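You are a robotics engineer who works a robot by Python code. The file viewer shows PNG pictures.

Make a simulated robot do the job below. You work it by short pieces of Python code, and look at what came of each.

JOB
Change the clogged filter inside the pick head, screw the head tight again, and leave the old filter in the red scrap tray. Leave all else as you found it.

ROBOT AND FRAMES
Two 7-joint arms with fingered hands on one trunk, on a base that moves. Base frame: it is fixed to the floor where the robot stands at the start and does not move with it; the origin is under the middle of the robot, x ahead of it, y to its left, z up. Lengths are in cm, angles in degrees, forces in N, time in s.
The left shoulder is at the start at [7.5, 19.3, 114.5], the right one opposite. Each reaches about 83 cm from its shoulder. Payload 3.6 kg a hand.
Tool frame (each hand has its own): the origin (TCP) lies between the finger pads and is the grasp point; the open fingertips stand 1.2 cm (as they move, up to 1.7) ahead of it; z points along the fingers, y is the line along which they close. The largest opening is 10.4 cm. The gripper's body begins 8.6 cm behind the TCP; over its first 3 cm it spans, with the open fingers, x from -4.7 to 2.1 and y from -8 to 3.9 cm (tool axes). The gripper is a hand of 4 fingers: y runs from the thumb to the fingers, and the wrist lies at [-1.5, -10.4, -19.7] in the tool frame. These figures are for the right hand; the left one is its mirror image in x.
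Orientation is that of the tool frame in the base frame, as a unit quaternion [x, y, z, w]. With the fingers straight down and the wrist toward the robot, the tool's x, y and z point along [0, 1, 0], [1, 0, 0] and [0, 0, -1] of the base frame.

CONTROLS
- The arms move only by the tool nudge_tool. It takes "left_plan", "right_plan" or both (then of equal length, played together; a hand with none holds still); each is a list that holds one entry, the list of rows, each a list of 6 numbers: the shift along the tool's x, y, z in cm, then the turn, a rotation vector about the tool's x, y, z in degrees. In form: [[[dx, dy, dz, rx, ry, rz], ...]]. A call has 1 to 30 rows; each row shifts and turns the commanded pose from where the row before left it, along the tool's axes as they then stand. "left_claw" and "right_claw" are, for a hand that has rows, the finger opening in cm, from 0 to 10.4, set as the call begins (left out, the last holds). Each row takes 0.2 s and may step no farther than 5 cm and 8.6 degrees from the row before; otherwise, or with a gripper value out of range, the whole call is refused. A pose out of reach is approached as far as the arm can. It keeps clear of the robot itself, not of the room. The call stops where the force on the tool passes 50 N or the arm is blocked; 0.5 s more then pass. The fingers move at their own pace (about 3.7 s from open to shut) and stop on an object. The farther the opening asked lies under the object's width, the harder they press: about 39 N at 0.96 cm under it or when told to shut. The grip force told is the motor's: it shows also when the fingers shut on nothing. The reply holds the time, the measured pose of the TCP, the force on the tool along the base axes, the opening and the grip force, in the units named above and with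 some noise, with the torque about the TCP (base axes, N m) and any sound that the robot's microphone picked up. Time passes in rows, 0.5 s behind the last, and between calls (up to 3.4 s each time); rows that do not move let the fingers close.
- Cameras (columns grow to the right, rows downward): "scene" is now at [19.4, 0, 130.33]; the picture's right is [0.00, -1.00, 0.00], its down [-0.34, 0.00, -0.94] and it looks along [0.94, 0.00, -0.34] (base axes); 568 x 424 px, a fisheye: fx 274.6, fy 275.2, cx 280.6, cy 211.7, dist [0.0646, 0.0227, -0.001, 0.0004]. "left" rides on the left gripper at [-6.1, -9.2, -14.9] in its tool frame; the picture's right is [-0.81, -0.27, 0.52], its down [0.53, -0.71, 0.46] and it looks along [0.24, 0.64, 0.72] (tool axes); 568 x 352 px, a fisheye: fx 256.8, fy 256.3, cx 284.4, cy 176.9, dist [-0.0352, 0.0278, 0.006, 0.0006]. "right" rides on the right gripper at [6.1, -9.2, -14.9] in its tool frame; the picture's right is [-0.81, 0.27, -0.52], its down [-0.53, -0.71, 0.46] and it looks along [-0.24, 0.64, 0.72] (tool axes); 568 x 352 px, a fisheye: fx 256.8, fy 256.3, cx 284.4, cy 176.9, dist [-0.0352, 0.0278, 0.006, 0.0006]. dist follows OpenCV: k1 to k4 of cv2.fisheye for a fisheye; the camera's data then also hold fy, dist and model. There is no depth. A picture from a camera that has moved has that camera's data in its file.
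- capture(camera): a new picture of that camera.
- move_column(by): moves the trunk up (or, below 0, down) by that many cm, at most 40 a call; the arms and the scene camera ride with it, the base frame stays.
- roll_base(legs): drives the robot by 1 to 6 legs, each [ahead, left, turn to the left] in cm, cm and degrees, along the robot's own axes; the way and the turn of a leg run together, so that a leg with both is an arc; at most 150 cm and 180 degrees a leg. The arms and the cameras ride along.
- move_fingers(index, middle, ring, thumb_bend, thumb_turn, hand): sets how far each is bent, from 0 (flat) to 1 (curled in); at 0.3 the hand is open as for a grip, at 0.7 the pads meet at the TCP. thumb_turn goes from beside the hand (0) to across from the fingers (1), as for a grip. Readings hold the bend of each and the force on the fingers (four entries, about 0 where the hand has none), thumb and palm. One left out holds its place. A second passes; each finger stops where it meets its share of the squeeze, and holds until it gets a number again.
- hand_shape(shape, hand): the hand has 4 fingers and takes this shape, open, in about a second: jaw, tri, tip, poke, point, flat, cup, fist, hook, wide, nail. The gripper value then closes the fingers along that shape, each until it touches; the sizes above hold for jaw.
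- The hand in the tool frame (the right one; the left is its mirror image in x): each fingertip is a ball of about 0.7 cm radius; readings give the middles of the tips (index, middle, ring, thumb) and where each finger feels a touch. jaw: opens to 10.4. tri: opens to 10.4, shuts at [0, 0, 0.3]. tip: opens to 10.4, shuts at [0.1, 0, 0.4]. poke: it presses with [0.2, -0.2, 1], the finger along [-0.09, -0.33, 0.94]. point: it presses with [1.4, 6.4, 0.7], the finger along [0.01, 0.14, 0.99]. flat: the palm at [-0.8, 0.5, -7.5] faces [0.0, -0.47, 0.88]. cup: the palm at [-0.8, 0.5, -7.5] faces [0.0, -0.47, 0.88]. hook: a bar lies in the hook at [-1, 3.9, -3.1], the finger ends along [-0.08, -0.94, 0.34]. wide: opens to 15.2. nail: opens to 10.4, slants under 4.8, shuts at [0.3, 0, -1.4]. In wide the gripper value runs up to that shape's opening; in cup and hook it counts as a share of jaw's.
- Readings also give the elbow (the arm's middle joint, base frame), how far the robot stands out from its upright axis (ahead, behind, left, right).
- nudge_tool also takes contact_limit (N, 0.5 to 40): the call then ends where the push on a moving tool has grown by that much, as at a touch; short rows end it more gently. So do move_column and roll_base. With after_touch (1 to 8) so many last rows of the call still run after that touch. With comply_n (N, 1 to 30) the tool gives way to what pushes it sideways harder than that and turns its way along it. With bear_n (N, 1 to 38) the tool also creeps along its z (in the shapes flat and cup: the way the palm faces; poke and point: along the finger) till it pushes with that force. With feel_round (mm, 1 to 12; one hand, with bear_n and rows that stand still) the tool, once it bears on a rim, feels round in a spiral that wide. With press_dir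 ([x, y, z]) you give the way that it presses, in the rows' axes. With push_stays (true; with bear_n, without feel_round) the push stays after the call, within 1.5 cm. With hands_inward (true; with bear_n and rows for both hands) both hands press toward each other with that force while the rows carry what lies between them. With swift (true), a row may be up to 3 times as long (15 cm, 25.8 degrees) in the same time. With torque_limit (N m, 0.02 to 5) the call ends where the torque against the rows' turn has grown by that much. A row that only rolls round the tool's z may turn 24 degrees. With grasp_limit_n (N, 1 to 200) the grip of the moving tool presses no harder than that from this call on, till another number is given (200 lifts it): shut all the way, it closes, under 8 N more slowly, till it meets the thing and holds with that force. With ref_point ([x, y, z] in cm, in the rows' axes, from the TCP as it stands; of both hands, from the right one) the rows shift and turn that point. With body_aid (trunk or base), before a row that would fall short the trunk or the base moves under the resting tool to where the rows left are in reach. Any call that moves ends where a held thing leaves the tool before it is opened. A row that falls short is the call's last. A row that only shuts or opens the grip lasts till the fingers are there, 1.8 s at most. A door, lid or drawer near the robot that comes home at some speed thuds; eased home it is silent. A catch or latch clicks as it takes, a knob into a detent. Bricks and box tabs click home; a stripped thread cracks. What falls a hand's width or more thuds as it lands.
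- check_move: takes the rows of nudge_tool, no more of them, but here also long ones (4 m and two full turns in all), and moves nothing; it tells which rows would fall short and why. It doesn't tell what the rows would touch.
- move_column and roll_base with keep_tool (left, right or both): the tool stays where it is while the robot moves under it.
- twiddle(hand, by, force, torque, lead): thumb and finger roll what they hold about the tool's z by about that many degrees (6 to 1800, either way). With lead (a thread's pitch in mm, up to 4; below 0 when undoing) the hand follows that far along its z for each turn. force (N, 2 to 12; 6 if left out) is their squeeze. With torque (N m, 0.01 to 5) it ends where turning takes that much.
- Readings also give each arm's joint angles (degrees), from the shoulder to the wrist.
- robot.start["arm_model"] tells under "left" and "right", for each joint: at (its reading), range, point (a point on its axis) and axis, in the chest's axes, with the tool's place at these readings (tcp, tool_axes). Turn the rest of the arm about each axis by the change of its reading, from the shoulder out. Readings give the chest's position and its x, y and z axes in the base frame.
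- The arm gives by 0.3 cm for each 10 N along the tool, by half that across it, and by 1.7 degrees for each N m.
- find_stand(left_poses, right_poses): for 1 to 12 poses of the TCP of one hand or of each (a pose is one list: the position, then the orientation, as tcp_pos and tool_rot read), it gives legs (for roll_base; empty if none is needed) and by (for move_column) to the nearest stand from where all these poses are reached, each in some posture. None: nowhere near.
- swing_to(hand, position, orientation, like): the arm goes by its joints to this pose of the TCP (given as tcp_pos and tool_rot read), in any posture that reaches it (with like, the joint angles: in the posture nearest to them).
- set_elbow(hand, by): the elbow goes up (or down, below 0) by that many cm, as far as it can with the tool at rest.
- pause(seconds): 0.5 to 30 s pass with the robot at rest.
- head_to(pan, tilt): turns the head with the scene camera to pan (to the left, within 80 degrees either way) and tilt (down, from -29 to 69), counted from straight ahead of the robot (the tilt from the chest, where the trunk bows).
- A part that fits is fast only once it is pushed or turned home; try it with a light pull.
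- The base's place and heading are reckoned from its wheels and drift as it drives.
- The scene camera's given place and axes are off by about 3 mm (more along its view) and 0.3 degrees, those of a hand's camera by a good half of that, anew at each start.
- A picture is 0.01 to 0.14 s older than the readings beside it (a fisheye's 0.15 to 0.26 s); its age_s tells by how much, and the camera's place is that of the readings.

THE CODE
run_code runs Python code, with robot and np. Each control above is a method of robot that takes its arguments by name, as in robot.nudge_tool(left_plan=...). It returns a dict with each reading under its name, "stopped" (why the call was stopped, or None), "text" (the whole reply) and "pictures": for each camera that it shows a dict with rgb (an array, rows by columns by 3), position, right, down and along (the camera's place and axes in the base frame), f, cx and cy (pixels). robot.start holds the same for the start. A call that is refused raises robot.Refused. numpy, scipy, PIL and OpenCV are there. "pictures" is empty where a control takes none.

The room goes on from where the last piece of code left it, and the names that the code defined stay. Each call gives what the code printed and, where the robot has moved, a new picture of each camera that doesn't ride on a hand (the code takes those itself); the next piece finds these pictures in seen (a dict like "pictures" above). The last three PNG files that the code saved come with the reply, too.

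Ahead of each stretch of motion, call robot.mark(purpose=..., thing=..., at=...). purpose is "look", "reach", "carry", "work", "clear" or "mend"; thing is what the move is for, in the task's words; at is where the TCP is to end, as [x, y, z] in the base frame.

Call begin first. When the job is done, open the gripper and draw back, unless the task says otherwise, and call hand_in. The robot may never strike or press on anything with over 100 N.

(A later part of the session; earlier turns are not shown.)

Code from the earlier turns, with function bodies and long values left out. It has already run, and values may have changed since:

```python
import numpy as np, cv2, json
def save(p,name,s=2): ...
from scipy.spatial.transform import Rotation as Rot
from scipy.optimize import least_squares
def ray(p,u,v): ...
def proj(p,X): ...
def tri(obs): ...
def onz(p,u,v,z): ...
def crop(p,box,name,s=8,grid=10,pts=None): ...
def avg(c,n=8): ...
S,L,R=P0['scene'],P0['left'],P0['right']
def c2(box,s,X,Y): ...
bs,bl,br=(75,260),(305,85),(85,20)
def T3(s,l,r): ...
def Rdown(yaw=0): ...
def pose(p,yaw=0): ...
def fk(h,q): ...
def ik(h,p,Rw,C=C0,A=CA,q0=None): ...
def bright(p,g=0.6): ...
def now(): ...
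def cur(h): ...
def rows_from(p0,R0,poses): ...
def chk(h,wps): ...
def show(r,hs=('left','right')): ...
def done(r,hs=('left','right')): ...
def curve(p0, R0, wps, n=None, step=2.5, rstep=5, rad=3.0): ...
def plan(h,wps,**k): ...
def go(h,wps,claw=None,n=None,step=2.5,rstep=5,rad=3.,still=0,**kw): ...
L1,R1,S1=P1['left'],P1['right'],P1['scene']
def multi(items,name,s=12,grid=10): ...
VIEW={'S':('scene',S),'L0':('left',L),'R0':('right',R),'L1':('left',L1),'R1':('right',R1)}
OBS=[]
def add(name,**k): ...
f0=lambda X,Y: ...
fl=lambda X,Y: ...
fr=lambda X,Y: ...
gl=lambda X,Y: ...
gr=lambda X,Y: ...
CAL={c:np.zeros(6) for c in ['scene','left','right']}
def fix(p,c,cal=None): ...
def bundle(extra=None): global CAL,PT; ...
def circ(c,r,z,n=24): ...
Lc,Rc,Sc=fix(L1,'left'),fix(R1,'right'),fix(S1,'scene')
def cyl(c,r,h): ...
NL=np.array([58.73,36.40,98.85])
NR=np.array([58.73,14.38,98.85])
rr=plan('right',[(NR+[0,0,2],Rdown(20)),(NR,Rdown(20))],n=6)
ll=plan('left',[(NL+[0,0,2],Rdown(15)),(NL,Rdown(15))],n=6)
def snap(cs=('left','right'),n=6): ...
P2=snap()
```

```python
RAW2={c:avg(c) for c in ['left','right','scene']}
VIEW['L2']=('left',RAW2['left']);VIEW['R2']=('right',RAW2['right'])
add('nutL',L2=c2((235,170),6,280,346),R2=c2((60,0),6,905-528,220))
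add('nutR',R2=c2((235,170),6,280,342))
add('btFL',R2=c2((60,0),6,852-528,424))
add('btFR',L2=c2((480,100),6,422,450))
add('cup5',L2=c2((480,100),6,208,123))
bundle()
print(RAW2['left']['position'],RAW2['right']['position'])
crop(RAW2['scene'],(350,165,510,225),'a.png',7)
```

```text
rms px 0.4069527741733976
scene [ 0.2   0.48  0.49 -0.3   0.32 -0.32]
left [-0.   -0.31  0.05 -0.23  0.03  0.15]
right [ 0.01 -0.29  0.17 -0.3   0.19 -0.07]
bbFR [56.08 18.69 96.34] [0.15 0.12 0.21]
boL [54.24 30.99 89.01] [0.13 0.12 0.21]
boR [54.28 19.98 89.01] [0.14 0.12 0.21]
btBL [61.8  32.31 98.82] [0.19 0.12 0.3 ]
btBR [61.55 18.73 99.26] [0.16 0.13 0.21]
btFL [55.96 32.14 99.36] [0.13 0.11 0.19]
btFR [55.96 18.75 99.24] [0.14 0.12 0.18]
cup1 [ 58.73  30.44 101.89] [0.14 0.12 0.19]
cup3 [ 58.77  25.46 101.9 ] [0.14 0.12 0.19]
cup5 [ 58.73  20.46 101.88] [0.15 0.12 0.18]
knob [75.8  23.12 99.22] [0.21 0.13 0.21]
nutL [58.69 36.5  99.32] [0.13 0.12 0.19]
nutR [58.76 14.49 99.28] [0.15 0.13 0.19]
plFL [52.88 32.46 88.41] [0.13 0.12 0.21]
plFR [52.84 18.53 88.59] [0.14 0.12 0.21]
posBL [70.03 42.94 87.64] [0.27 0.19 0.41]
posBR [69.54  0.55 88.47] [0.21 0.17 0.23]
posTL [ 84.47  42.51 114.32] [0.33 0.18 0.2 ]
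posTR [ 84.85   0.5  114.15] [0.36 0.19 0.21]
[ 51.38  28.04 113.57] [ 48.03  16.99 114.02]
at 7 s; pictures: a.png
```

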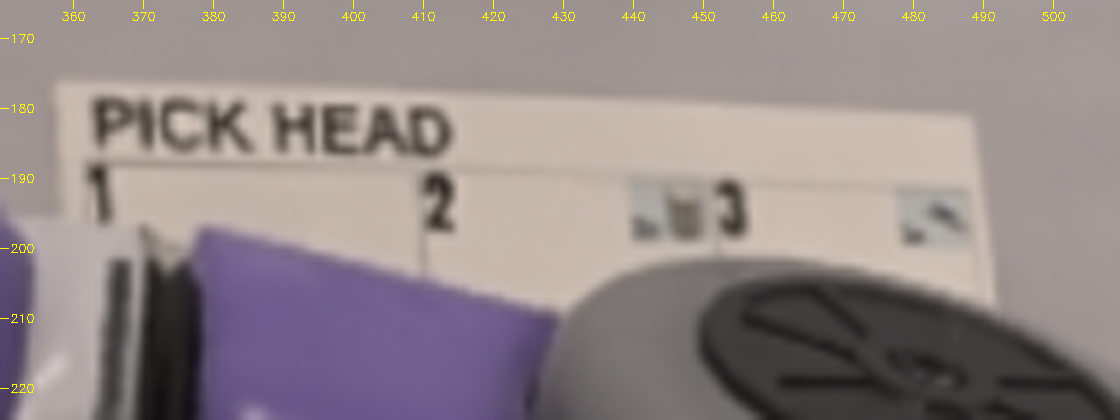

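```python
CMD={'right':(np.array([58.67,14.54,99.07]),Rdown(20.2)),'left':(np.array([58.51,36.51,98.78]),Rdown(15.3))}
robot.mark(purpose='work',thing='right thumb nut of the pick head',at=[58.75,14.47,101])
r=done(robot.nudge_tool(right_plan=[[[0,0,0.25,0,0,0]]],right_claw=3.5),('right',))
r=robot.twiddle(hand='right',by=-360,lead=-1.25,force=8)
done(r,('right',));print(r['text'])
P3=snap()
multi([(bright(P2['right'],.8),(235,170,335,290)),(bright(P3['right'],.8),(235,170,335,290))],'a.png',6)
multi([(bright(P2['left'],.8),(480,60,568,180)),(bright(P3['left'],.8),(480,60,568,180))],'b.png',6)
```

```text
t 7.6 stopped None
right [58.78, 14.43, 98.92] ypr [20.4  0.1 -0.1] F [-1.2, -0.7, 0.2] T [-0.01, 0.05, -0.02] open 3.29 grip 0.1 ff [1.8, 0.0, 0.0, 0.0, 4.1, 0.1] tips [[0.11, 1.93, 0.27], [-0.85, -0.38, -4.85], [-2.49, -0.68, -5.79], [-0.01, -2.21, 0.25]] q [125.9, 1.8, -90.6, 75.4, -115.0, 70.0, -121.4] elb [38.64, -17.07, 117.71]
   right_touch : [[0.12, 1.29, 0.29], None, None, [0.04, -1.66, 0.31]]
   right joints allow a turn about the tool's z of : [50.0, -30.0]
t 72.2 stopped None
right [58.64, 14.42, 98.88] ypr [30.  -0.1 -0.7] F [0.6, 0.5, -0.1] T [0.03, 0.03, 0.0] open 3.81 grip 0.1 ff [0.0, 0.0, 0.0, 0.0, 0.1, 0.1] tips [[0.05, 2.7, 0.38], [-0.97, -0.41, -4.73], [-2.49, -0.63, -5.63], [-0.07, -2.72, 0.3]] q [126.5, 3.8, -91.5, 75.8, -110.5, 64.3, -132.1] elb [38.75, -18.36, 118.17]
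   left_mean force : [0.17, 0.03, -0.1]
   right_mean force : [0.0, 0.32, -0.33]
   fingers rolled : -250.0
   strokes : 8
t: 72.2
left_tcp_pos: [58.63, 36.42, 98.78]
left_tool_rot: [0.608, 0.794, 0.001, -0.002]
left_wrist_force: [-0.5, 0.8, -0.9]
left_mean force: [0.17, 0.03, -0.1]
left_wrist_torque: [0.0, -0.01, -0.01]
left_opening: 4.47
left_grasp_force: 0.1
left_shape: tip
left_bend: [0.53, 0.93, 0.95, 0.53, 1.0]
left_finger forces: [0.0, 0.0, 0.0, 0.1, 0.1, 0.1]
left_fingertips: [[-0.01, 2.9, 0.3], [0.88, -0.44, -4.68], [2.44, -0.78, -5.58], [0.05, -2.95, 0.26]]
left_joint angles: [89.9, 60.3, -41.5, 97.8, 52.8, -85.2, 39.7]
left_elbow: [23.23, 45.52, 107.9]
right_tcp_pos: [58.64, 14.42, 98.88]
right_tool_rot: [0.5, 0.866, -0.002, 0.006]
right_wrist_force: [0.6, 0.5, -0.1]
right_mean force: [0.0, 0.32, -0.33]
right_wrist_torque: [0.03, 0.03, 0.0]
right_opening: 3.81
right_grasp_force: 0.1
right_shape: tip
right_bend: [0.54, 0.93, 0.95, 0.55, 1.0]
right_finger forces: [0.0, 0.0, 0.0, 0.0, 0.1, 0.1]
right_fingertips: [[0.05, 2.7, 0.38], [-0.97, -0.41, -4.73], [-2.49, -0.63, -5.63], [-0.07, -2.72, 0.3]]
right_joint angles: [126.5, 3.8, -91.5, 75.8, -110.5, 64.3, -132.1]
right_elbow: [38.75, -18.36, 118.17]
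trunk travel left (down, up): [-37.8, 15.8]
robot x, y, heading: [0.01, 0.02, -0.1]
stands out: [64.0, 26.5, 52.9, 26.0]
chest position: [5.71, 0.05, 115.4]
chest axes: [[0.867, 0.0, -0.4982], [0.0, 1.0, 0.0], [0.4982, 0.0, 0.867]]
head pan, tilt: [0.0, 20.2]
fingers rolled: -250.0
strokes: 8
at 72 s; pictures: scene, a.png, b.png
```

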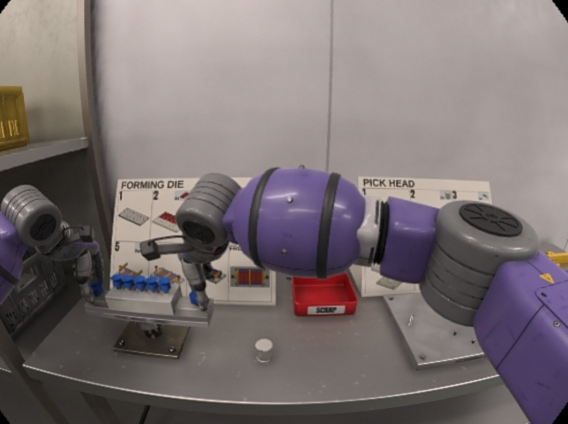

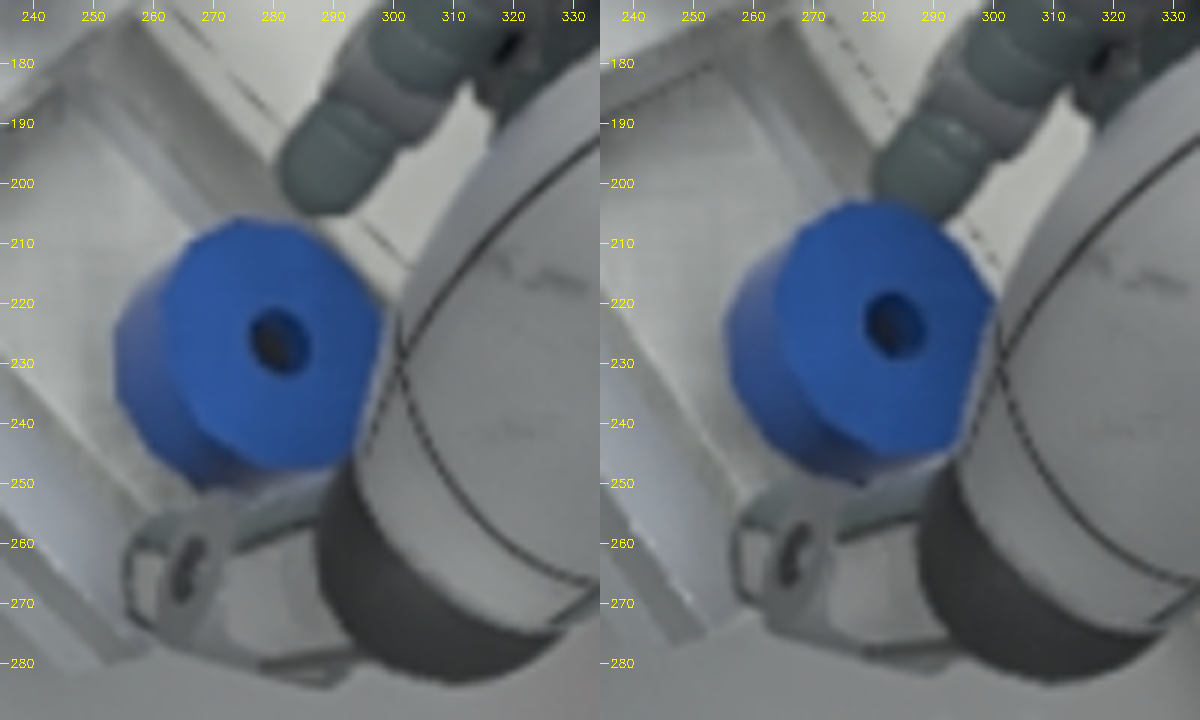

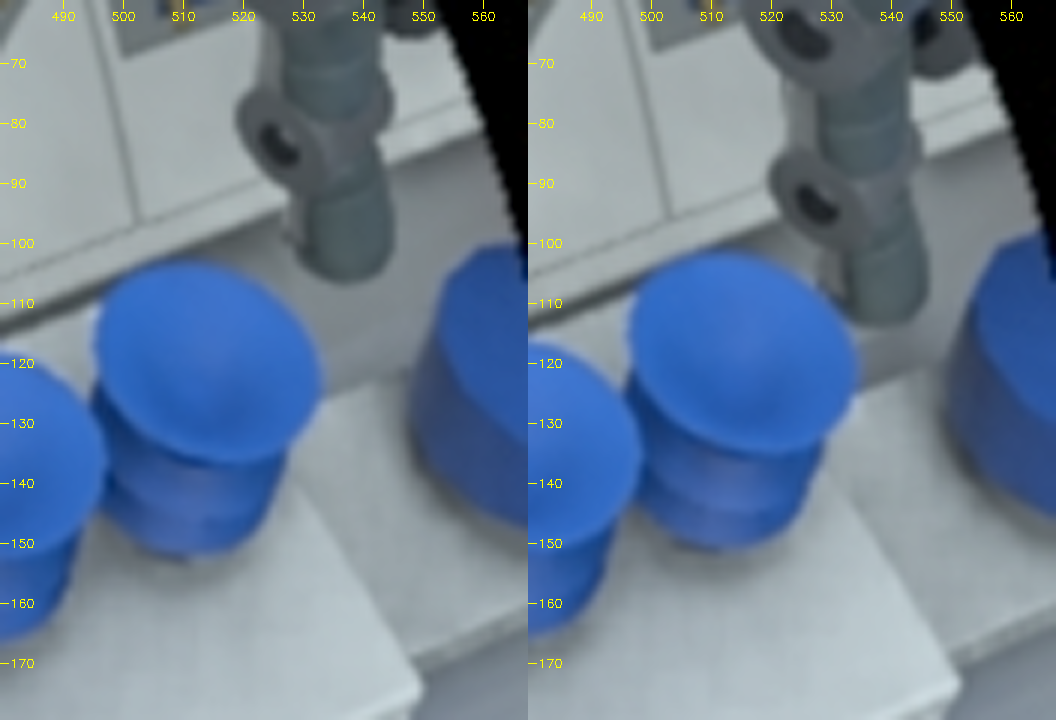

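```python
def shift(a,b,box):
    x0,y0,x1,y1=box
    from scipy.ndimage import map_coordinates
    A=a['rgb'].astype(float);B=b['rgb'].astype(float)
    yy,xx=np.mgrid[y0:y1,x0:x1];t=A[y0:y1,x0:x1]
    m=25;X0,Y0=max(0,x0-m),max(0,y0-m)
    res=cv2.matchTemplate(b['rgb'][Y0:y1+m,X0:x1+m],a['rgb'][y0:y1,x0:x1],cv2.TM_CCOEFF_NORMED);_,sc,_,loc=cv2.minMaxLoc(res)
    def f(d):
        w=np.stack([map_coordinates(B[...,k],[yy+d[1],xx+d[0]],order=1,mode='nearest') for k in range(3)],-1)
        return (w*d[2]+d[3]-t).ravel()
    s=least_squares(f,[loc[0]+X0-x0+.01,loc[1]+Y0-y0+.01,1,0]);return s.x[:2].round(2),round(sc,2)
def rise(a,b,X,w=14,box=None):
    u,v=proj(a,X)[0];box=box or (max(0,int(u-w)),max(0,int(v-w)),min(568,int(u+w)),int(v+w))
    d,sc=shift(a,b,box);e=proj(a,np.array(X)+[0,0,.3])[0]-[u,v];e/=.3
    return dict(px=d,sc=sc,dz=round(float(d@e/(e@e)),3),perp=round(float((d[0]*e[1]-d[1]*e[0])/np.linalg.norm(e)),2))
for n in ['cup1','cup3','cup5','btFR','btFL','boL','boR','knob']:
    print(n,rise(P2['left'],P3['left'],PT[n],22 if 'cup' in n else 12))
print('nutR',rise(P2['left'],P3['left'],PT['nutR']+[1,1,-.5],box=(547,112,562,148)))
save(P3['left'],'left.png');save(P3['right'],'right.png')
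crop(S,(410,188,500,245),'a.png',12)
```

```text
cup1 {'px': array([ 0.12, -0.94]), 'sc': 0.99, 'dz': 0.068, 'perp': -0.65}
cup3 {'px': array([ 0.68, -1.18]), 'sc': 0.99, 'dz': 0.104, 'perp': -0.78}
cup5 {'px': array([ 1.02, -1.1 ]), 'sc': 0.94, 'dz': 0.106, 'perp': -0.73}
btFR {'px': array([ 1.47, -0.93]), 'sc': 0.99, 'dz': 0.161, 'perp': -0.69}
btFL {'px': array([-0.15, -0.58]), 'sc': 0.98, 'dz': 0.068, 'perp': -0.4}
boL {'px': array([ 0.07, -0.04]), 'sc': 0.99, 'dz': -0.026, 'perp': -0.07}
boR {'px': array([ 0.78, -0.32]), 'sc': 0.96, 'dz': 0.222, 'perp': -0.28}
knob {'px': array([ 0.06, -1.17]), 'sc': 1.0, 'dz': 0.132, 'perp': -0.47}
nutR {'px': array([ 1.23, -2.32]), 'sc': 0.98, 'dz': 0.252, 'perp': -0.26}
at 72 s; pictures: left.png, right.png, a.png
```

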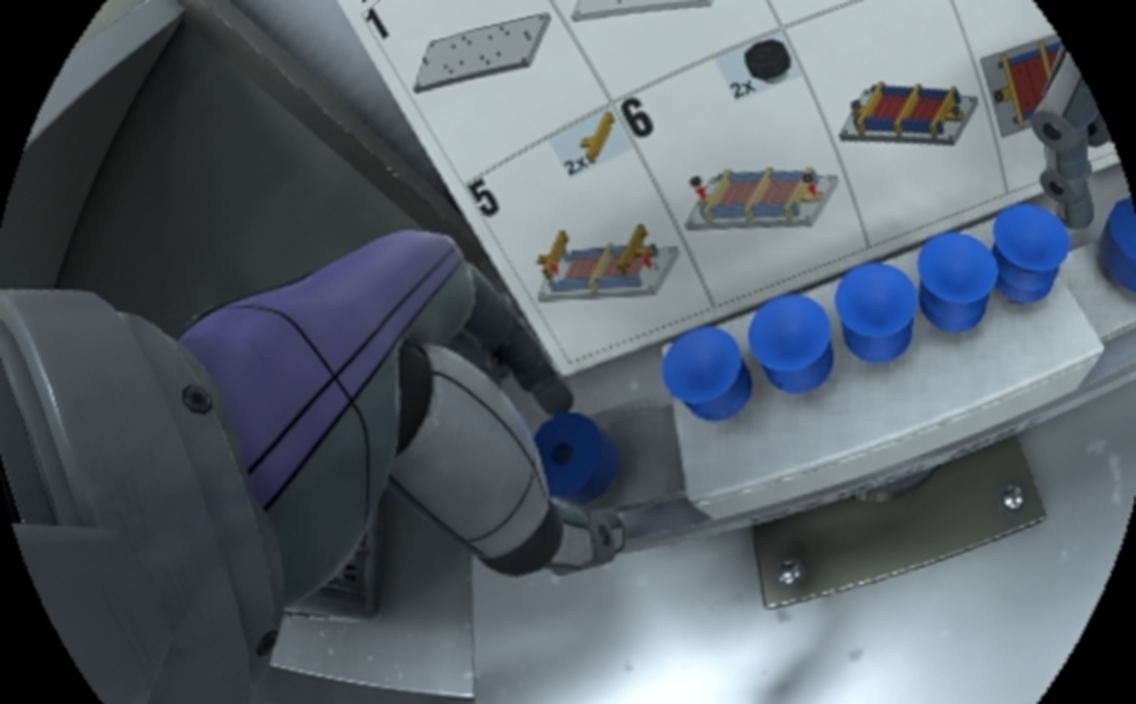

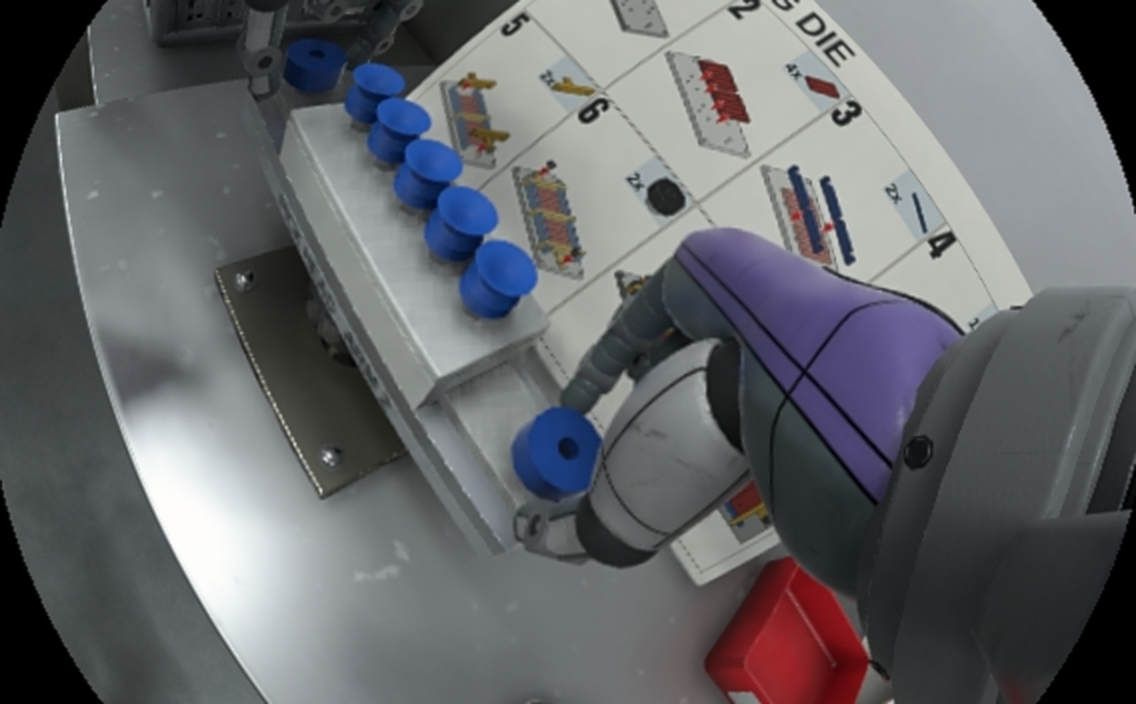

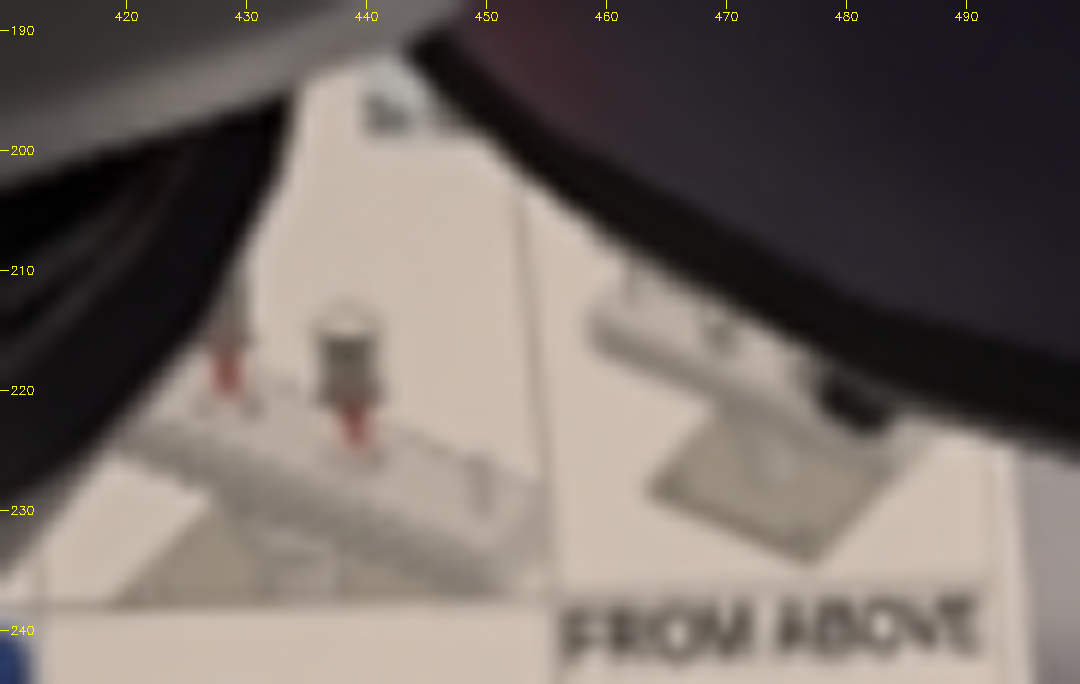

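```python
A2=fix(RAW2['left'],'left');P3=snap()
for n in ['cup1','cup3','cup5','btFR','btFL','boL','boR','knob']:
    print(n,rise(A2,P3['left'],PT[n],22 if 'cup' in n else 12))
print('nutR',rise(A2,P3['left'],PT['nutR']+[1,1,-.5],box=(547,112,562,148)))
```

```text
cup1 {'px': array([ 0.11, -0.97]), 'sc': 0.99, 'dz': 0.072, 'perp': -0.65}
cup3 {'px': array([ 0.71, -1.19]), 'sc': 0.99, 'dz': 0.106, 'perp': -0.8}
cup5 {'px': array([ 1.07, -1.11]), 'sc': 0.95, 'dz': 0.109, 'perp': -0.76}
btFR {'px': array([ 1.48, -0.94]), 'sc': 0.99, 'dz': 0.163, 'perp': -0.68}
btFL {'px': array([-0.16, -0.56]), 'sc': 0.98, 'dz': 0.069, 'perp': -0.38}
boL {'px': array([ 0.08, -0.04]), 'sc': 0.99, 'dz': -0.033, 'perp': -0.07}
boR {'px': array([ 0.78, -0.32]), 'sc': 0.96, 'dz': 0.224, 'perp': -0.27}
knob {'px': array([ 0.05, -1.17]), 'sc': 1.0, 'dz': 0.132, 'perp': -0.46}
nutR {'px': array([ 1.22, -2.32]), 'sc': 0.98, 'dz': 0.252, 'perp': -0.23}
at 72 s; pictures: none, as the robot has not moved
```

```python
import time
t0=time.time()
RAW3={c:avg(c) for c in ['left','right']}
r=robot.twiddle(hand='right',by=-1080,lead=-1.5,force=6)
done(r,('right',));print(time.time()-t0)
P4=snap()
multi([(bright(P3['right'],.8),(235,170,335,290)),(bright(P4['right'],.8),(235,170,335,290))],'a.png',6)
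multi([(bright(P3['left'],.8),(480,60,568,180)),(bright(P4['left'],.8),(480,60,568,180))],'b.png',6)
print('cup5',rise(P3['left'],P4['left'],PT['cup5'],22))
print('nutR',rise(P3['left'],P4['left'],PT['nutR']+[1,1,-.5],box=(547,112,560,146)))
```

```text
t 133.7 stopped None
right [58.68, 14.48, 98.99] ypr [29.7 -0.3 -1.2] F [-1.1, 0.3, -0.2] T [0.01, -0.01, 0.0] open 3.64 grip 0.1 ff [0.0, 0.1, 0.1, 0.0, 0.0, 0.0] tips [[0.03, 2.5, 0.38], [-0.85, -0.36, -4.77], [-2.49, -0.63, -5.63], [0.08, -2.68, 0.33]] q [127.9, 3.5, -93.1, 76.1, -109.7, 63.7, -131.1] elb [38.64, -18.26, 118.58]
   left_mean force : [-0.02, -0.04, 0.02]
   right_mean force : [0.17, -0.04, -0.58]
   fingers rolled : -230.0
   strokes : 8
111.36435556411743
cup5 {'px': array([ 0.16, -0.06]), 'sc': 0.99, 'dz': 0.008, 'perp': -0.14}
nutR {'px': array([ 0.35, -0.62]), 'sc': 0.97, 'dz': 0.068, 'perp': -0.08}
at 134 s; pictures: scene, a.png, b.png
```

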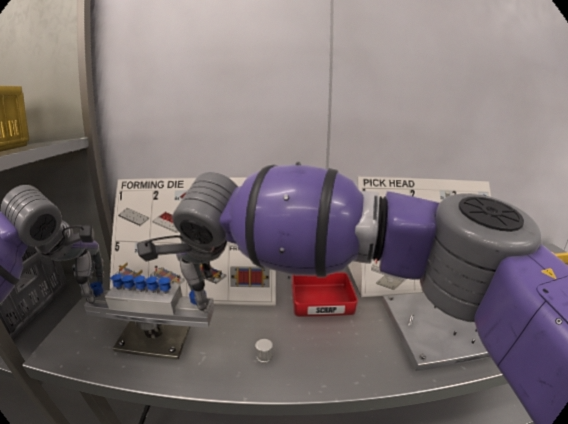

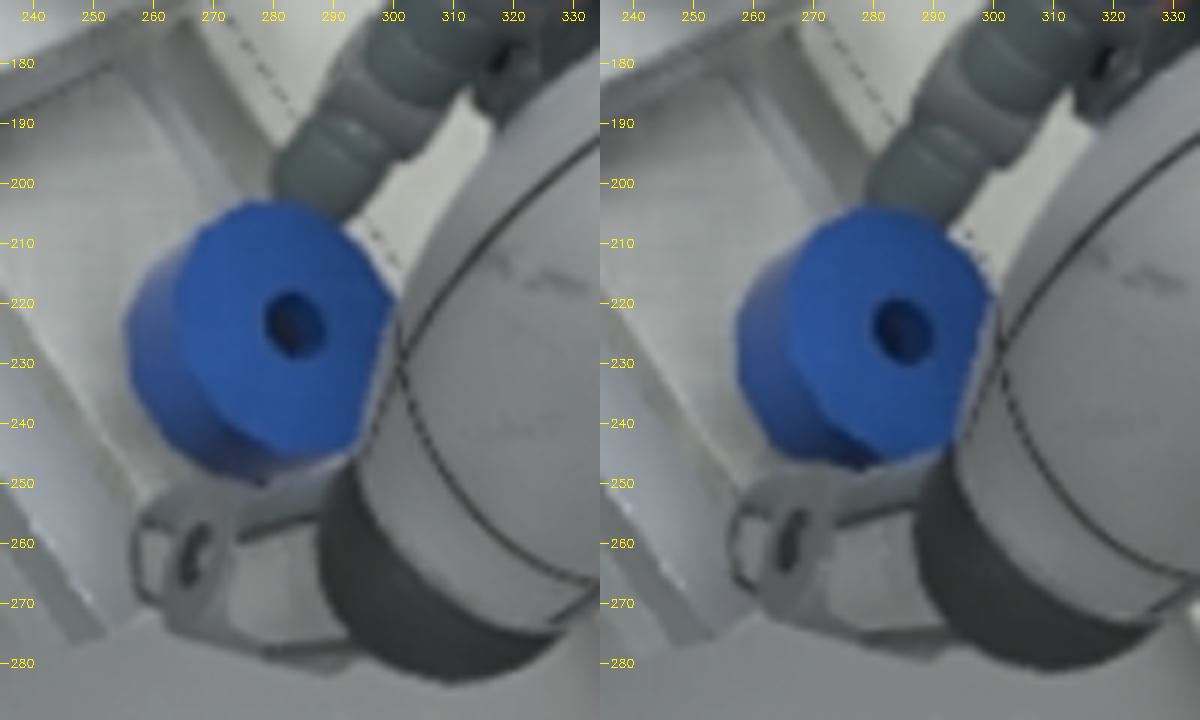

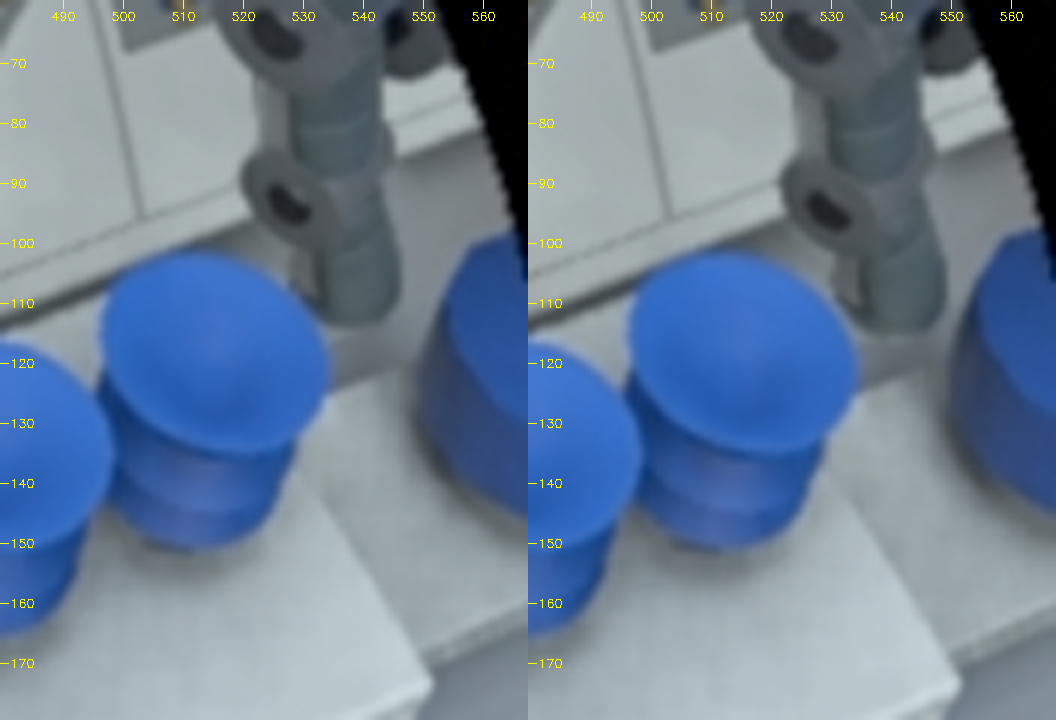

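```python
for i in range(2):
    r=robot.twiddle(hand='right',by=-1080,lead=-1.25,force=7)
    done(r,('right',))
    P5=snap()
    print('nutR',rise(P3['left'],P5['left'],PT['nutR']+[1,1,-.5],box=(547,112,560,146)))
    if r['stopped'] or r['right_grasp_force']>1.5: print(r['text']);break
multi([(bright(P5['right'],.8),(235,170,335,290)),(bright(P5['left'],.8),(480,60,568,180))],'a.png',6)
```

```text
t 195.5 stopped None
right [58.51, 14.3, 99.24] ypr [29.8 -0.5 -2.1] F [-0.6, 0.0, -0.1] T [-0.02, -0.01, 0.02] open 3.67 grip 0.1 ff [0.0, 0.0, 0.1, 0.0, 0.1, 0.0] tips [[0.0, 2.7, 0.49], [-0.81, -0.39, -4.84], [-2.55, -0.83, -5.56], [0.02, -2.78, 0.31]] q [128.8, 3.5, -94.3, 76.8, -109.7, 63.4, -130.2] elb [38.4, -18.34, 118.72]
   left_mean force : [-0.14, -0.2, -0.08]
   right_mean force : [0.19, 0.19, -0.33]
   fingers rolled : -240.0
   strokes : 8
nutR {'px': array([ 0.5 , -1.04]), 'sc': 0.99, 'dz': 0.111, 'perp': -0.06}
t 278.1 stopped None
right [58.52, 14.59, 99.06] ypr [29.9 -0.8 -2.5] F [-0.1, 0.4, -0.5] T [0.0, -0.03, 0.02] open 3.38 grip 0.0 ff [0.0, 0.1, 0.0, 0.0, 0.0, 0.1] tips [[0.05, 2.43, 0.44], [-0.92, -0.4, -4.77], [-2.51, -0.76, -5.69], [0.04, -2.5, 0.34]] q [126.1, 3.4, -89.9, 77.0, -113.5, 66.9, -131.4] elb [38.19, -18.12, 117.48]
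   left_mean force : [0.13, 0.16, 0.2]
   right_mean force : [-0.18, -0.01, -0.13]
   fingers rolled : -182.0
   strokes : 9
nutR {'px': array([ 1.07, -1.54]), 'sc': 0.94, 'dz': 0.177, 'perp': -0.39}
at 278 s; pictures: scene, a.png
```

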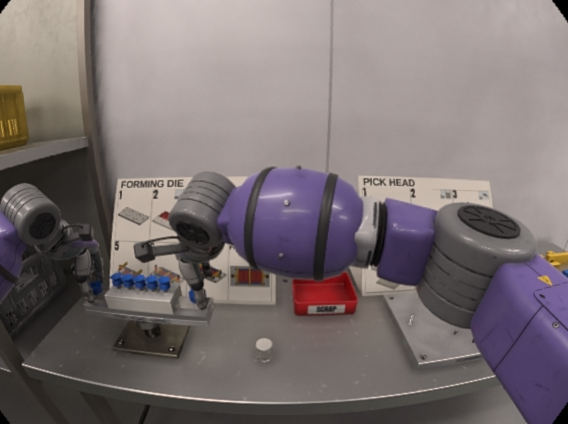

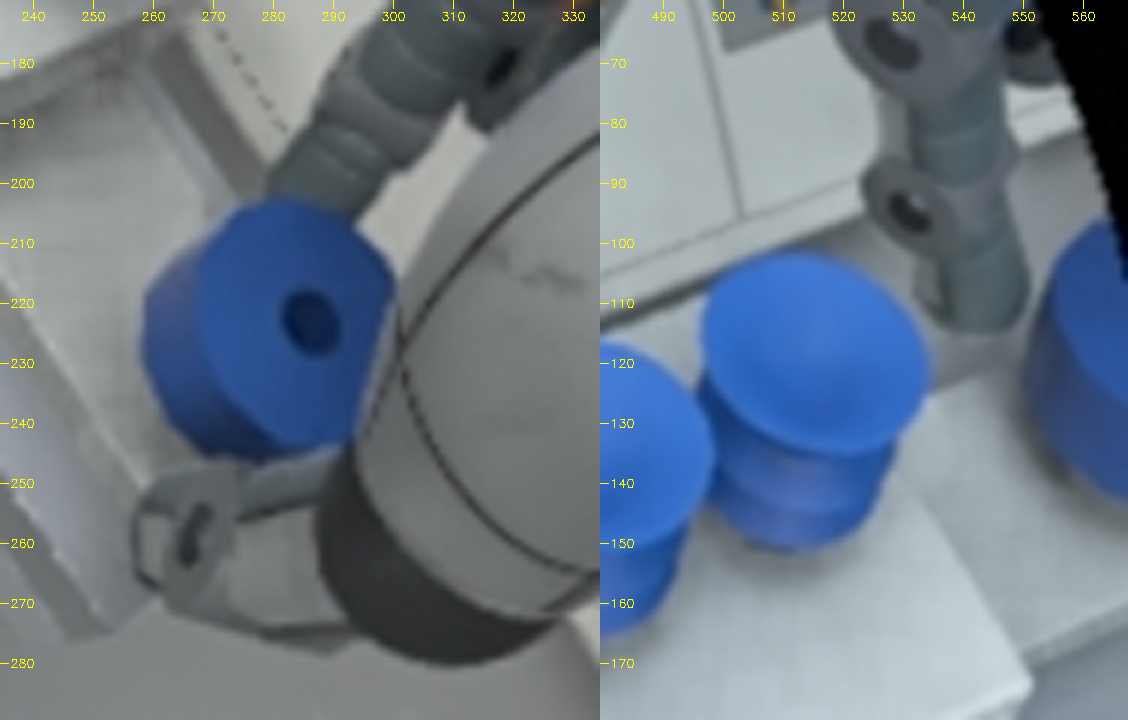

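```python
r=go('right',[([58.72,14.47,99.25],Rdown(28))],n=2)
for i in range(2):
    r=robot.twiddle(hand='right',by=-1080,lead=-1.25,force=7)
    done(r,('right',))
    P5=snap()
    print('nutR',rise(P3['left'],P5['left'],PT['nutR']+[1,1,-.5],box=(547,112,560,146)))
    if r['stopped'] or r['right_grasp_force']>1.5: print(r['text']);break
multi([(bright(P5['right'],.8),(235,170,335,290)),(bright(P5['left'],.8),(480,60,568,180))],'a.png',6)
```

```text
t 279.0 stopped None
right [58.69, 14.36, 99.2] ypr [28.   0.  -0.2] F [0.2, 0.3, -0.2] T [0.0, 0.01, 0.01] open 3.38 grip 0.1 ff [0.0, 0.0, 0.0, 0.0, 0.1, 0.0] tips [[0.05, 2.43, 0.44], [-0.94, -0.37, -4.69], [-2.49, -0.7, -5.45], [0.04, -2.5, 0.34]] q [125.6, 3.6, -89.0, 75.8, -112.2, 66.9, -130.7] elb [38.77, -18.47, 117.52]
   right joints allow a turn about the tool's z of : [60.0, -20.0]
t 346.3 stopped None
right [58.7, 14.36, 99.34] ypr [28.  -0.1 -0.4] F [-0.9, 0.2, -0.7] T [0.03, -0.02, 0.03] open 3.54 grip 0.0 ff [0.0, 0.0, 0.0, 0.0, 0.0, 0.1] tips [[-0.01, 2.52, 0.4], [-0.92, -0.39, -4.81], [-2.49, -0.66, -5.59], [0.01, -2.61, 0.37]] q [127.6, 3.3, -91.5, 75.7, -110.2, 65.5, -129.7] elb [38.92, -18.22, 118.14]
   left_mean force : [0.02, 0.03, -0.14]
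   right_mean force : [-0.3, 0.23, -0.27]
   fingers rolled : -280.0
   strokes : 9
nutR {'px': array([ 1.4 , -1.97]), 'sc': 0.98, 'dz': 0.227, 'perp': -0.53}
t 422.1 stopped None
right [58.62, 14.55, 99.45] ypr [27.8 -0.7 -2. ] F [0.8, 0.2, 0.2] T [0.0, 0.02, 0.01] open 3.87 grip 0.1 ff [0.0, 0.0, 0.0, 0.0, 0.0, 0.0] tips [[0.06, 2.67, 0.4], [-0.96, -0.41, -4.93], [-2.49, -0.66, -5.59], [0.08, -2.69, 0.32]] q [127.5, 2.8, -90.8, 76.3, -112.5, 67.2, -129.2] elb [38.54, -17.81, 118.14]
   left_mean force : [-0.12, -0.1, 0.0]
   right_mean force : [0.04, 0.14, -0.12]
   fingers rolled : -241.0
   strokes : 9
nutR {'px': array([ 2.06, -1.94]), 'sc': 0.98, 'dz': 0.249, 'perp': -1.15}
at 422 s; pictures: scene, a.png
```

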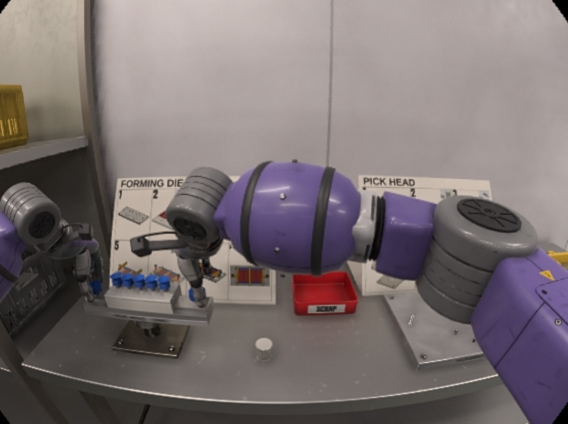

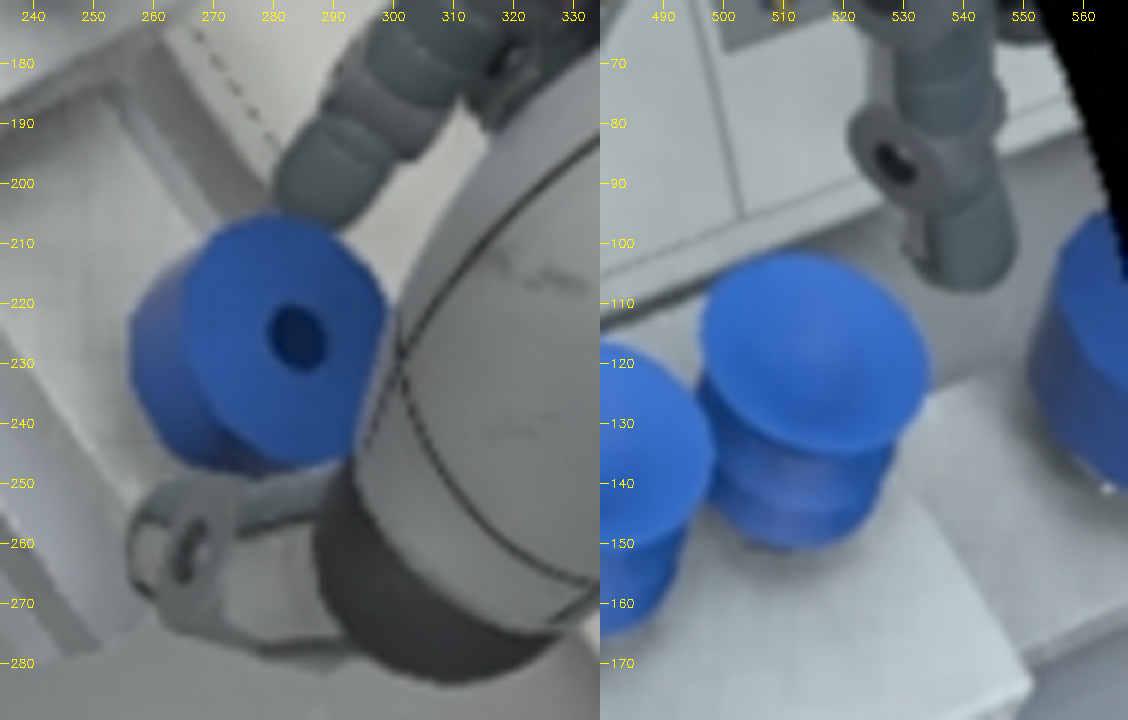

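```python
def onaxis(p,u,v,xy):
    o,d=ray(p,u,v);t=(np.array(xy)-o[:2])@d[:2]/(d[:2]@d[:2]);return (o+t*d).round(2)
def hole(p,guess,w=9):
    u,v=guess;u0,v0=int(round(u)),int(round(v))
    a=cv2.GaussianBlur(p['rgb'][v0-w:v0+w+1,u0-w:u0+w+1,2].astype(float),(0,0),.6)
    th=(np.percentile(a,80)+np.percentile(a,12))/2;m=(a<th).astype(np.uint8)
    n,lab,stt,cen=cv2.connectedComponentsWithStats(m);k=1+np.argmax(stt[1:,4])
    return cen[k]+[u0-w,v0-w]
for nm,PP in [('2',P2),('3',P3),('4',P4),('5',P5)]:
    p=PP['right'];uv=hole(p,(284,225));print(nm,uv.round(1),onaxis(p,*uv,NR[:2]),p['position'])
crop(bright(P5['left'],.8),(530,90,568,160),'a.png',14)
```

```text
2 [281.  226.7] [58.73 14.36 99.3 ] [ 48.2313519   17.14855924 114.08833014]
3 [283.9 223.8] [58.74 14.48 99.38] [ 47.76392935  15.42044661 113.67347579]
4 [285.2 224.8] [58.74 14.48 99.66] [ 47.61465894  15.69971959 113.8035181 ]
5 [284.6 225.9] [ 58.75  14.5  100.07] [ 47.52286964  16.25203308 114.15441025]
at 422 s; pictures: a.png
```

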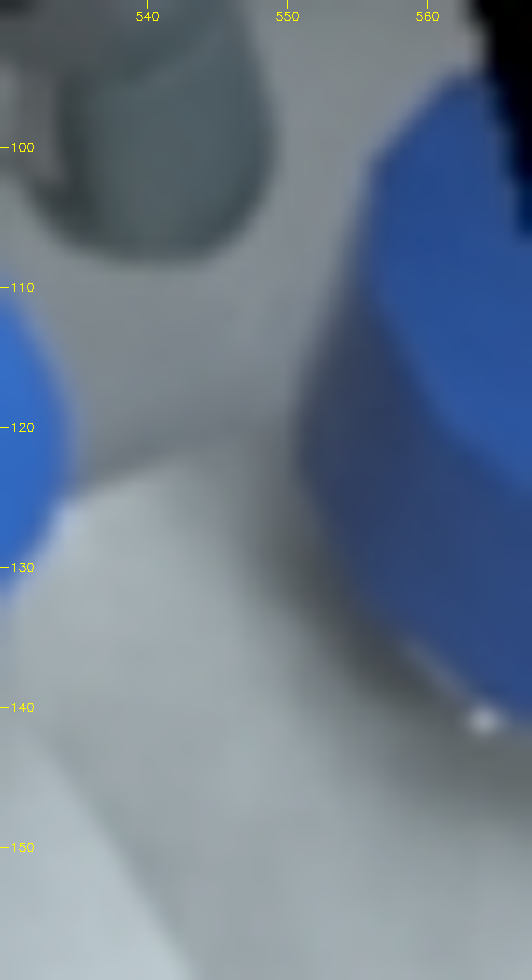

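```python
tot=-1423
for i in range(2):
    r=robot.twiddle(hand='right',by=-1080,lead=-1.25,force=7)
    done(r,('right',));tot+=r['fingers rolled']
    P5=snap()
    p=P5['right'];uv=hole(p,(284,225));print(tot,uv.round(1),onaxis(p,*uv,NR[:2]))
    print('nutR',rise(P3['left'],P5['left'],PT['nutR']+[1,1,-.5],box=(547,112,560,146)))
    if r['stopped'] or r['right_grasp_force']>1.5: print(r['text']);break
multi([(bright(P5['right'],.8),(235,170,335,290)),(bright(P5['left'],.8),(480,60,568,180))],'a.png',6)
```

```text
t 445.2 stopped it has come off its thread and is still held
right [58.6, 14.49, 100.06] ypr [37.8 -0.4 -2. ] F [0.2, -0.3, 0.1] T [0.0, 0.03, 0.02] open 2.77 grip 6.5 ff [6.1, 0.1, 0.0, 0.0, 6.4, 0.0] tips [[0.14, 2.02, 0.42], [-0.84, -0.17, -5.8], [-2.42, -0.35, -6.6], [-0.04, -1.96, 0.25]] q [127.5, 4.7, -89.9, 75.6, -106.7, 62.8, -142.0] elb [38.89, -19.13, 117.86]
   right_touch : [[0.17, 1.67, 0.31], None, None, [-0.09, -1.37, 0.31]]
   fingers rolled : -130.0
   strokes : 3
-1553.0 [285.3 223.2] [ 58.73  14.55 100.56]
nutR {'px': array([ 3.12, -8.52]), 'sc': 0.88, 'dz': 0.874, 'perp': 0.41}
t: 445.2
left_tcp_pos: [58.63, 36.42, 98.78]
left_tool_rot: [0.608, 0.794, 0.001, -0.002]
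left_wrist_force: [-0.1, -1.0, -0.8]
left_wrist_torque: [0.01, 0.03, 0.03]
left_opening: 4.47
left_grasp_force: 0.0
left_shape: tip
left_bend: [0.53, 0.93, 0.95, 0.53, 1.0]
left_finger forces: [0.0, 0.0, 0.1, 0.1, 0.0, 0.1]
left_fingertips: [[-0.01, 2.9, 0.3], [0.88, -0.44, -4.68], [2.44, -0.78, -5.58], [0.05, -2.95, 0.26]]
left_joint angles: [90.5, 60.3, -41.3, 97.9, 53.0, -85.7, 39.5]
left_elbow: [23.32, 45.33, 107.31]
right_tcp_pos: [58.6, 14.49, 100.06]
right_tool_rot: [0.44, 0.898, -0.004, 0.017]
right_wrist_force: [0.2, -0.3, 0.1]
right_wrist_torque: [0.0, 0.03, 0.02]
right_opening: 2.77
right_grasp_force: 6.5
right_shape: tip
right_bend: [0.6, 1.0, 1.0, 0.6, 1.0]
right_finger forces: [6.1, 0.1, 0.0, 0.0, 6.4, 0.0]
right_fingertips: [[0.14, 2.02, 0.42], [-0.84, -0.17, -5.8], [-2.42, -0.35, -6.6], [-0.04, -1.96, 0.25]]
right_touch: [[0.17, 1.67, 0.31], -, -, [-0.09, -1.37, 0.31]]
right_joint angles: [127.5, 4.7, -89.9, 75.6, -106.7, 62.8, -142.0]
right_elbow: [38.89, -19.13, 117.86]
trunk travel left (down, up): [-37.4, 16.2]
robot x, y, heading: [0.01, 0.02, -0.1]
stands out: [64.0, 26.6, 52.9, 26.0]
chest position: [5.79, 0.01, 115.05]
chest axes: [[0.8649, 0.0, -0.5019], [0.0, 1.0, 0.0], [0.5019, 0.0, 0.8649]]
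head pan, tilt: [0.0, 20.2]
fingers rolled: -130.0
strokes: 3
stopped: it has come off its thread and is still held
at 445 s; pictures: scene, a.png
```

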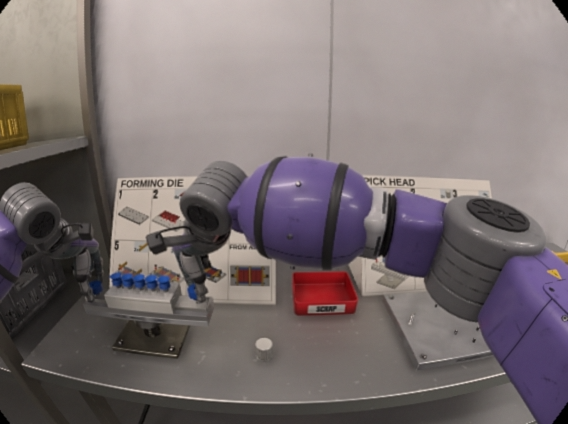

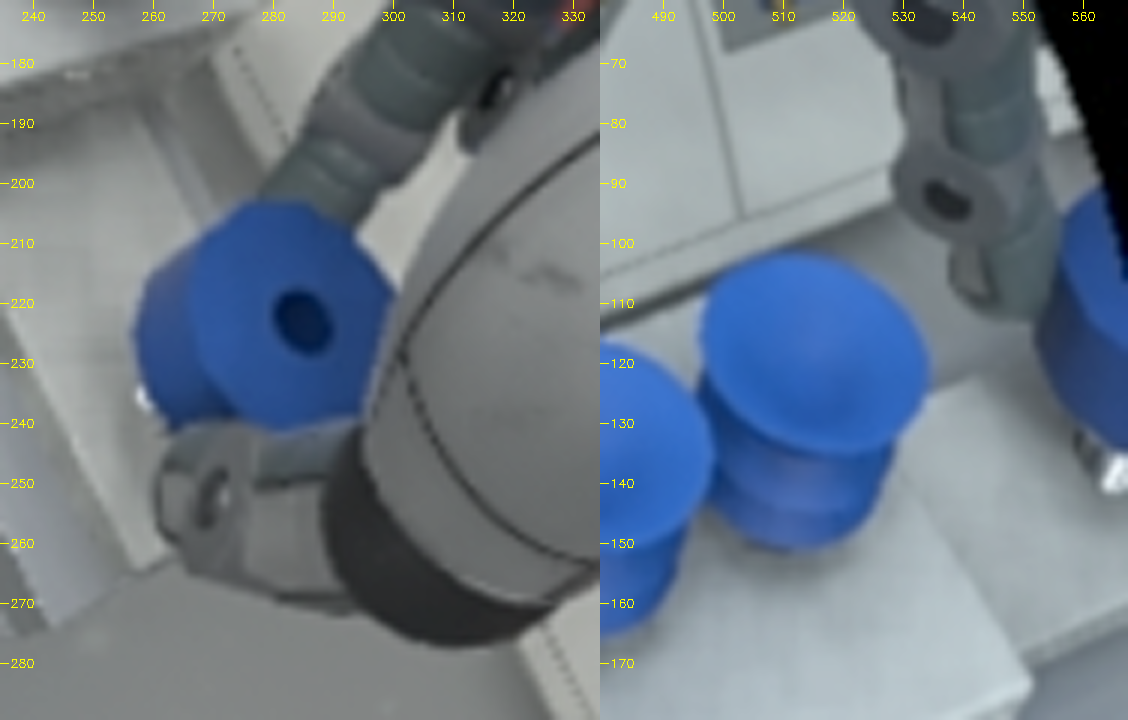

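```python
def Rz(a): return Rot.from_euler('z',a,degrees=True)
p,Rw=cur('right');OFF_R=(p.copy(),Rw)
robot.mark(purpose='carry',thing='right thumb nut, to the table',at=[53,-5,89.9])
r=go('right',[(p+[0.03,0,3.2],Rw)],n=5,contact_limit=6)
if not r['stopped']:
    P6=snap()
    R2_=Rz(-14)*Rw
    r=go('right',[([56.5,8,104.5],Rz(-4)*Rw),([53,-5,99],R2_),([53,-5,91.2],R2_)],rad=5,still=1)
    P7=snap(('left','right','scene'))
    multi([(bright(P6['right'],.8),(215,170,335,290)),(bright(P6['left'],.8),(480,50,568,170))],'a.png',6)
    save(P7['right'],'right.png');save(P7['scene'],'scene.png')
```

```text
t 447.0 stopped None
right [58.42, 14.37, 103.32] ypr [37.8 -0.3 -1.9] F [-0.2, -0.3, -0.4] T [-0.01, -0.02, -0.01] open 2.77 grip 39.1 ff [30.5, 0.0, 0.1, 0.0, 30.4, 0.1] tips [[0.04, 2.59, 0.24], [-0.9, -0.24, -5.9], [-2.45, -0.37, -6.49], [-0.11, -1.24, 0.14]] q [130.3, 4.3, -87.8, 74.2, -103.8, 65.5, -143.9] elb [38.31, -18.66, 119.89]
   right_touch : [[0.05, 2.24, 0.28], None, None, [-0.14, -0.74, 0.11]]
   right joints allow a turn about the tool's z of : [70.0, -10.0]
t 450.5 stopped None
right [53.03, -4.68, 90.99] ypr [23.8 -0.5 -2. ] F [-0.8, -0.1, 0.7] T [0.02, -0.01, -0.02] open 2.81 grip 38.6 ff [30.5, 0.0, 0.1, 0.0, 30.3, 0.0] tips [[-0.01, 2.48, 0.28], [-0.9, -0.24, -5.9], [-2.45, -0.37, -6.49], [-0.11, -1.24, 0.14]] q [120.2, 39.0, -96.6, 114.2, -125.9, 64.0, -119.8] elb [33.24, -36.71, 113.74]
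   right_touch : [[-0.03, 2.28, 0.28], None, None, [-0.15, -0.87, 0.09]]
   right joints allow a turn about the tool's z of : [320.0, -30.0]
at 451 s; pictures: scene, a.png, right.png, scene.png
```

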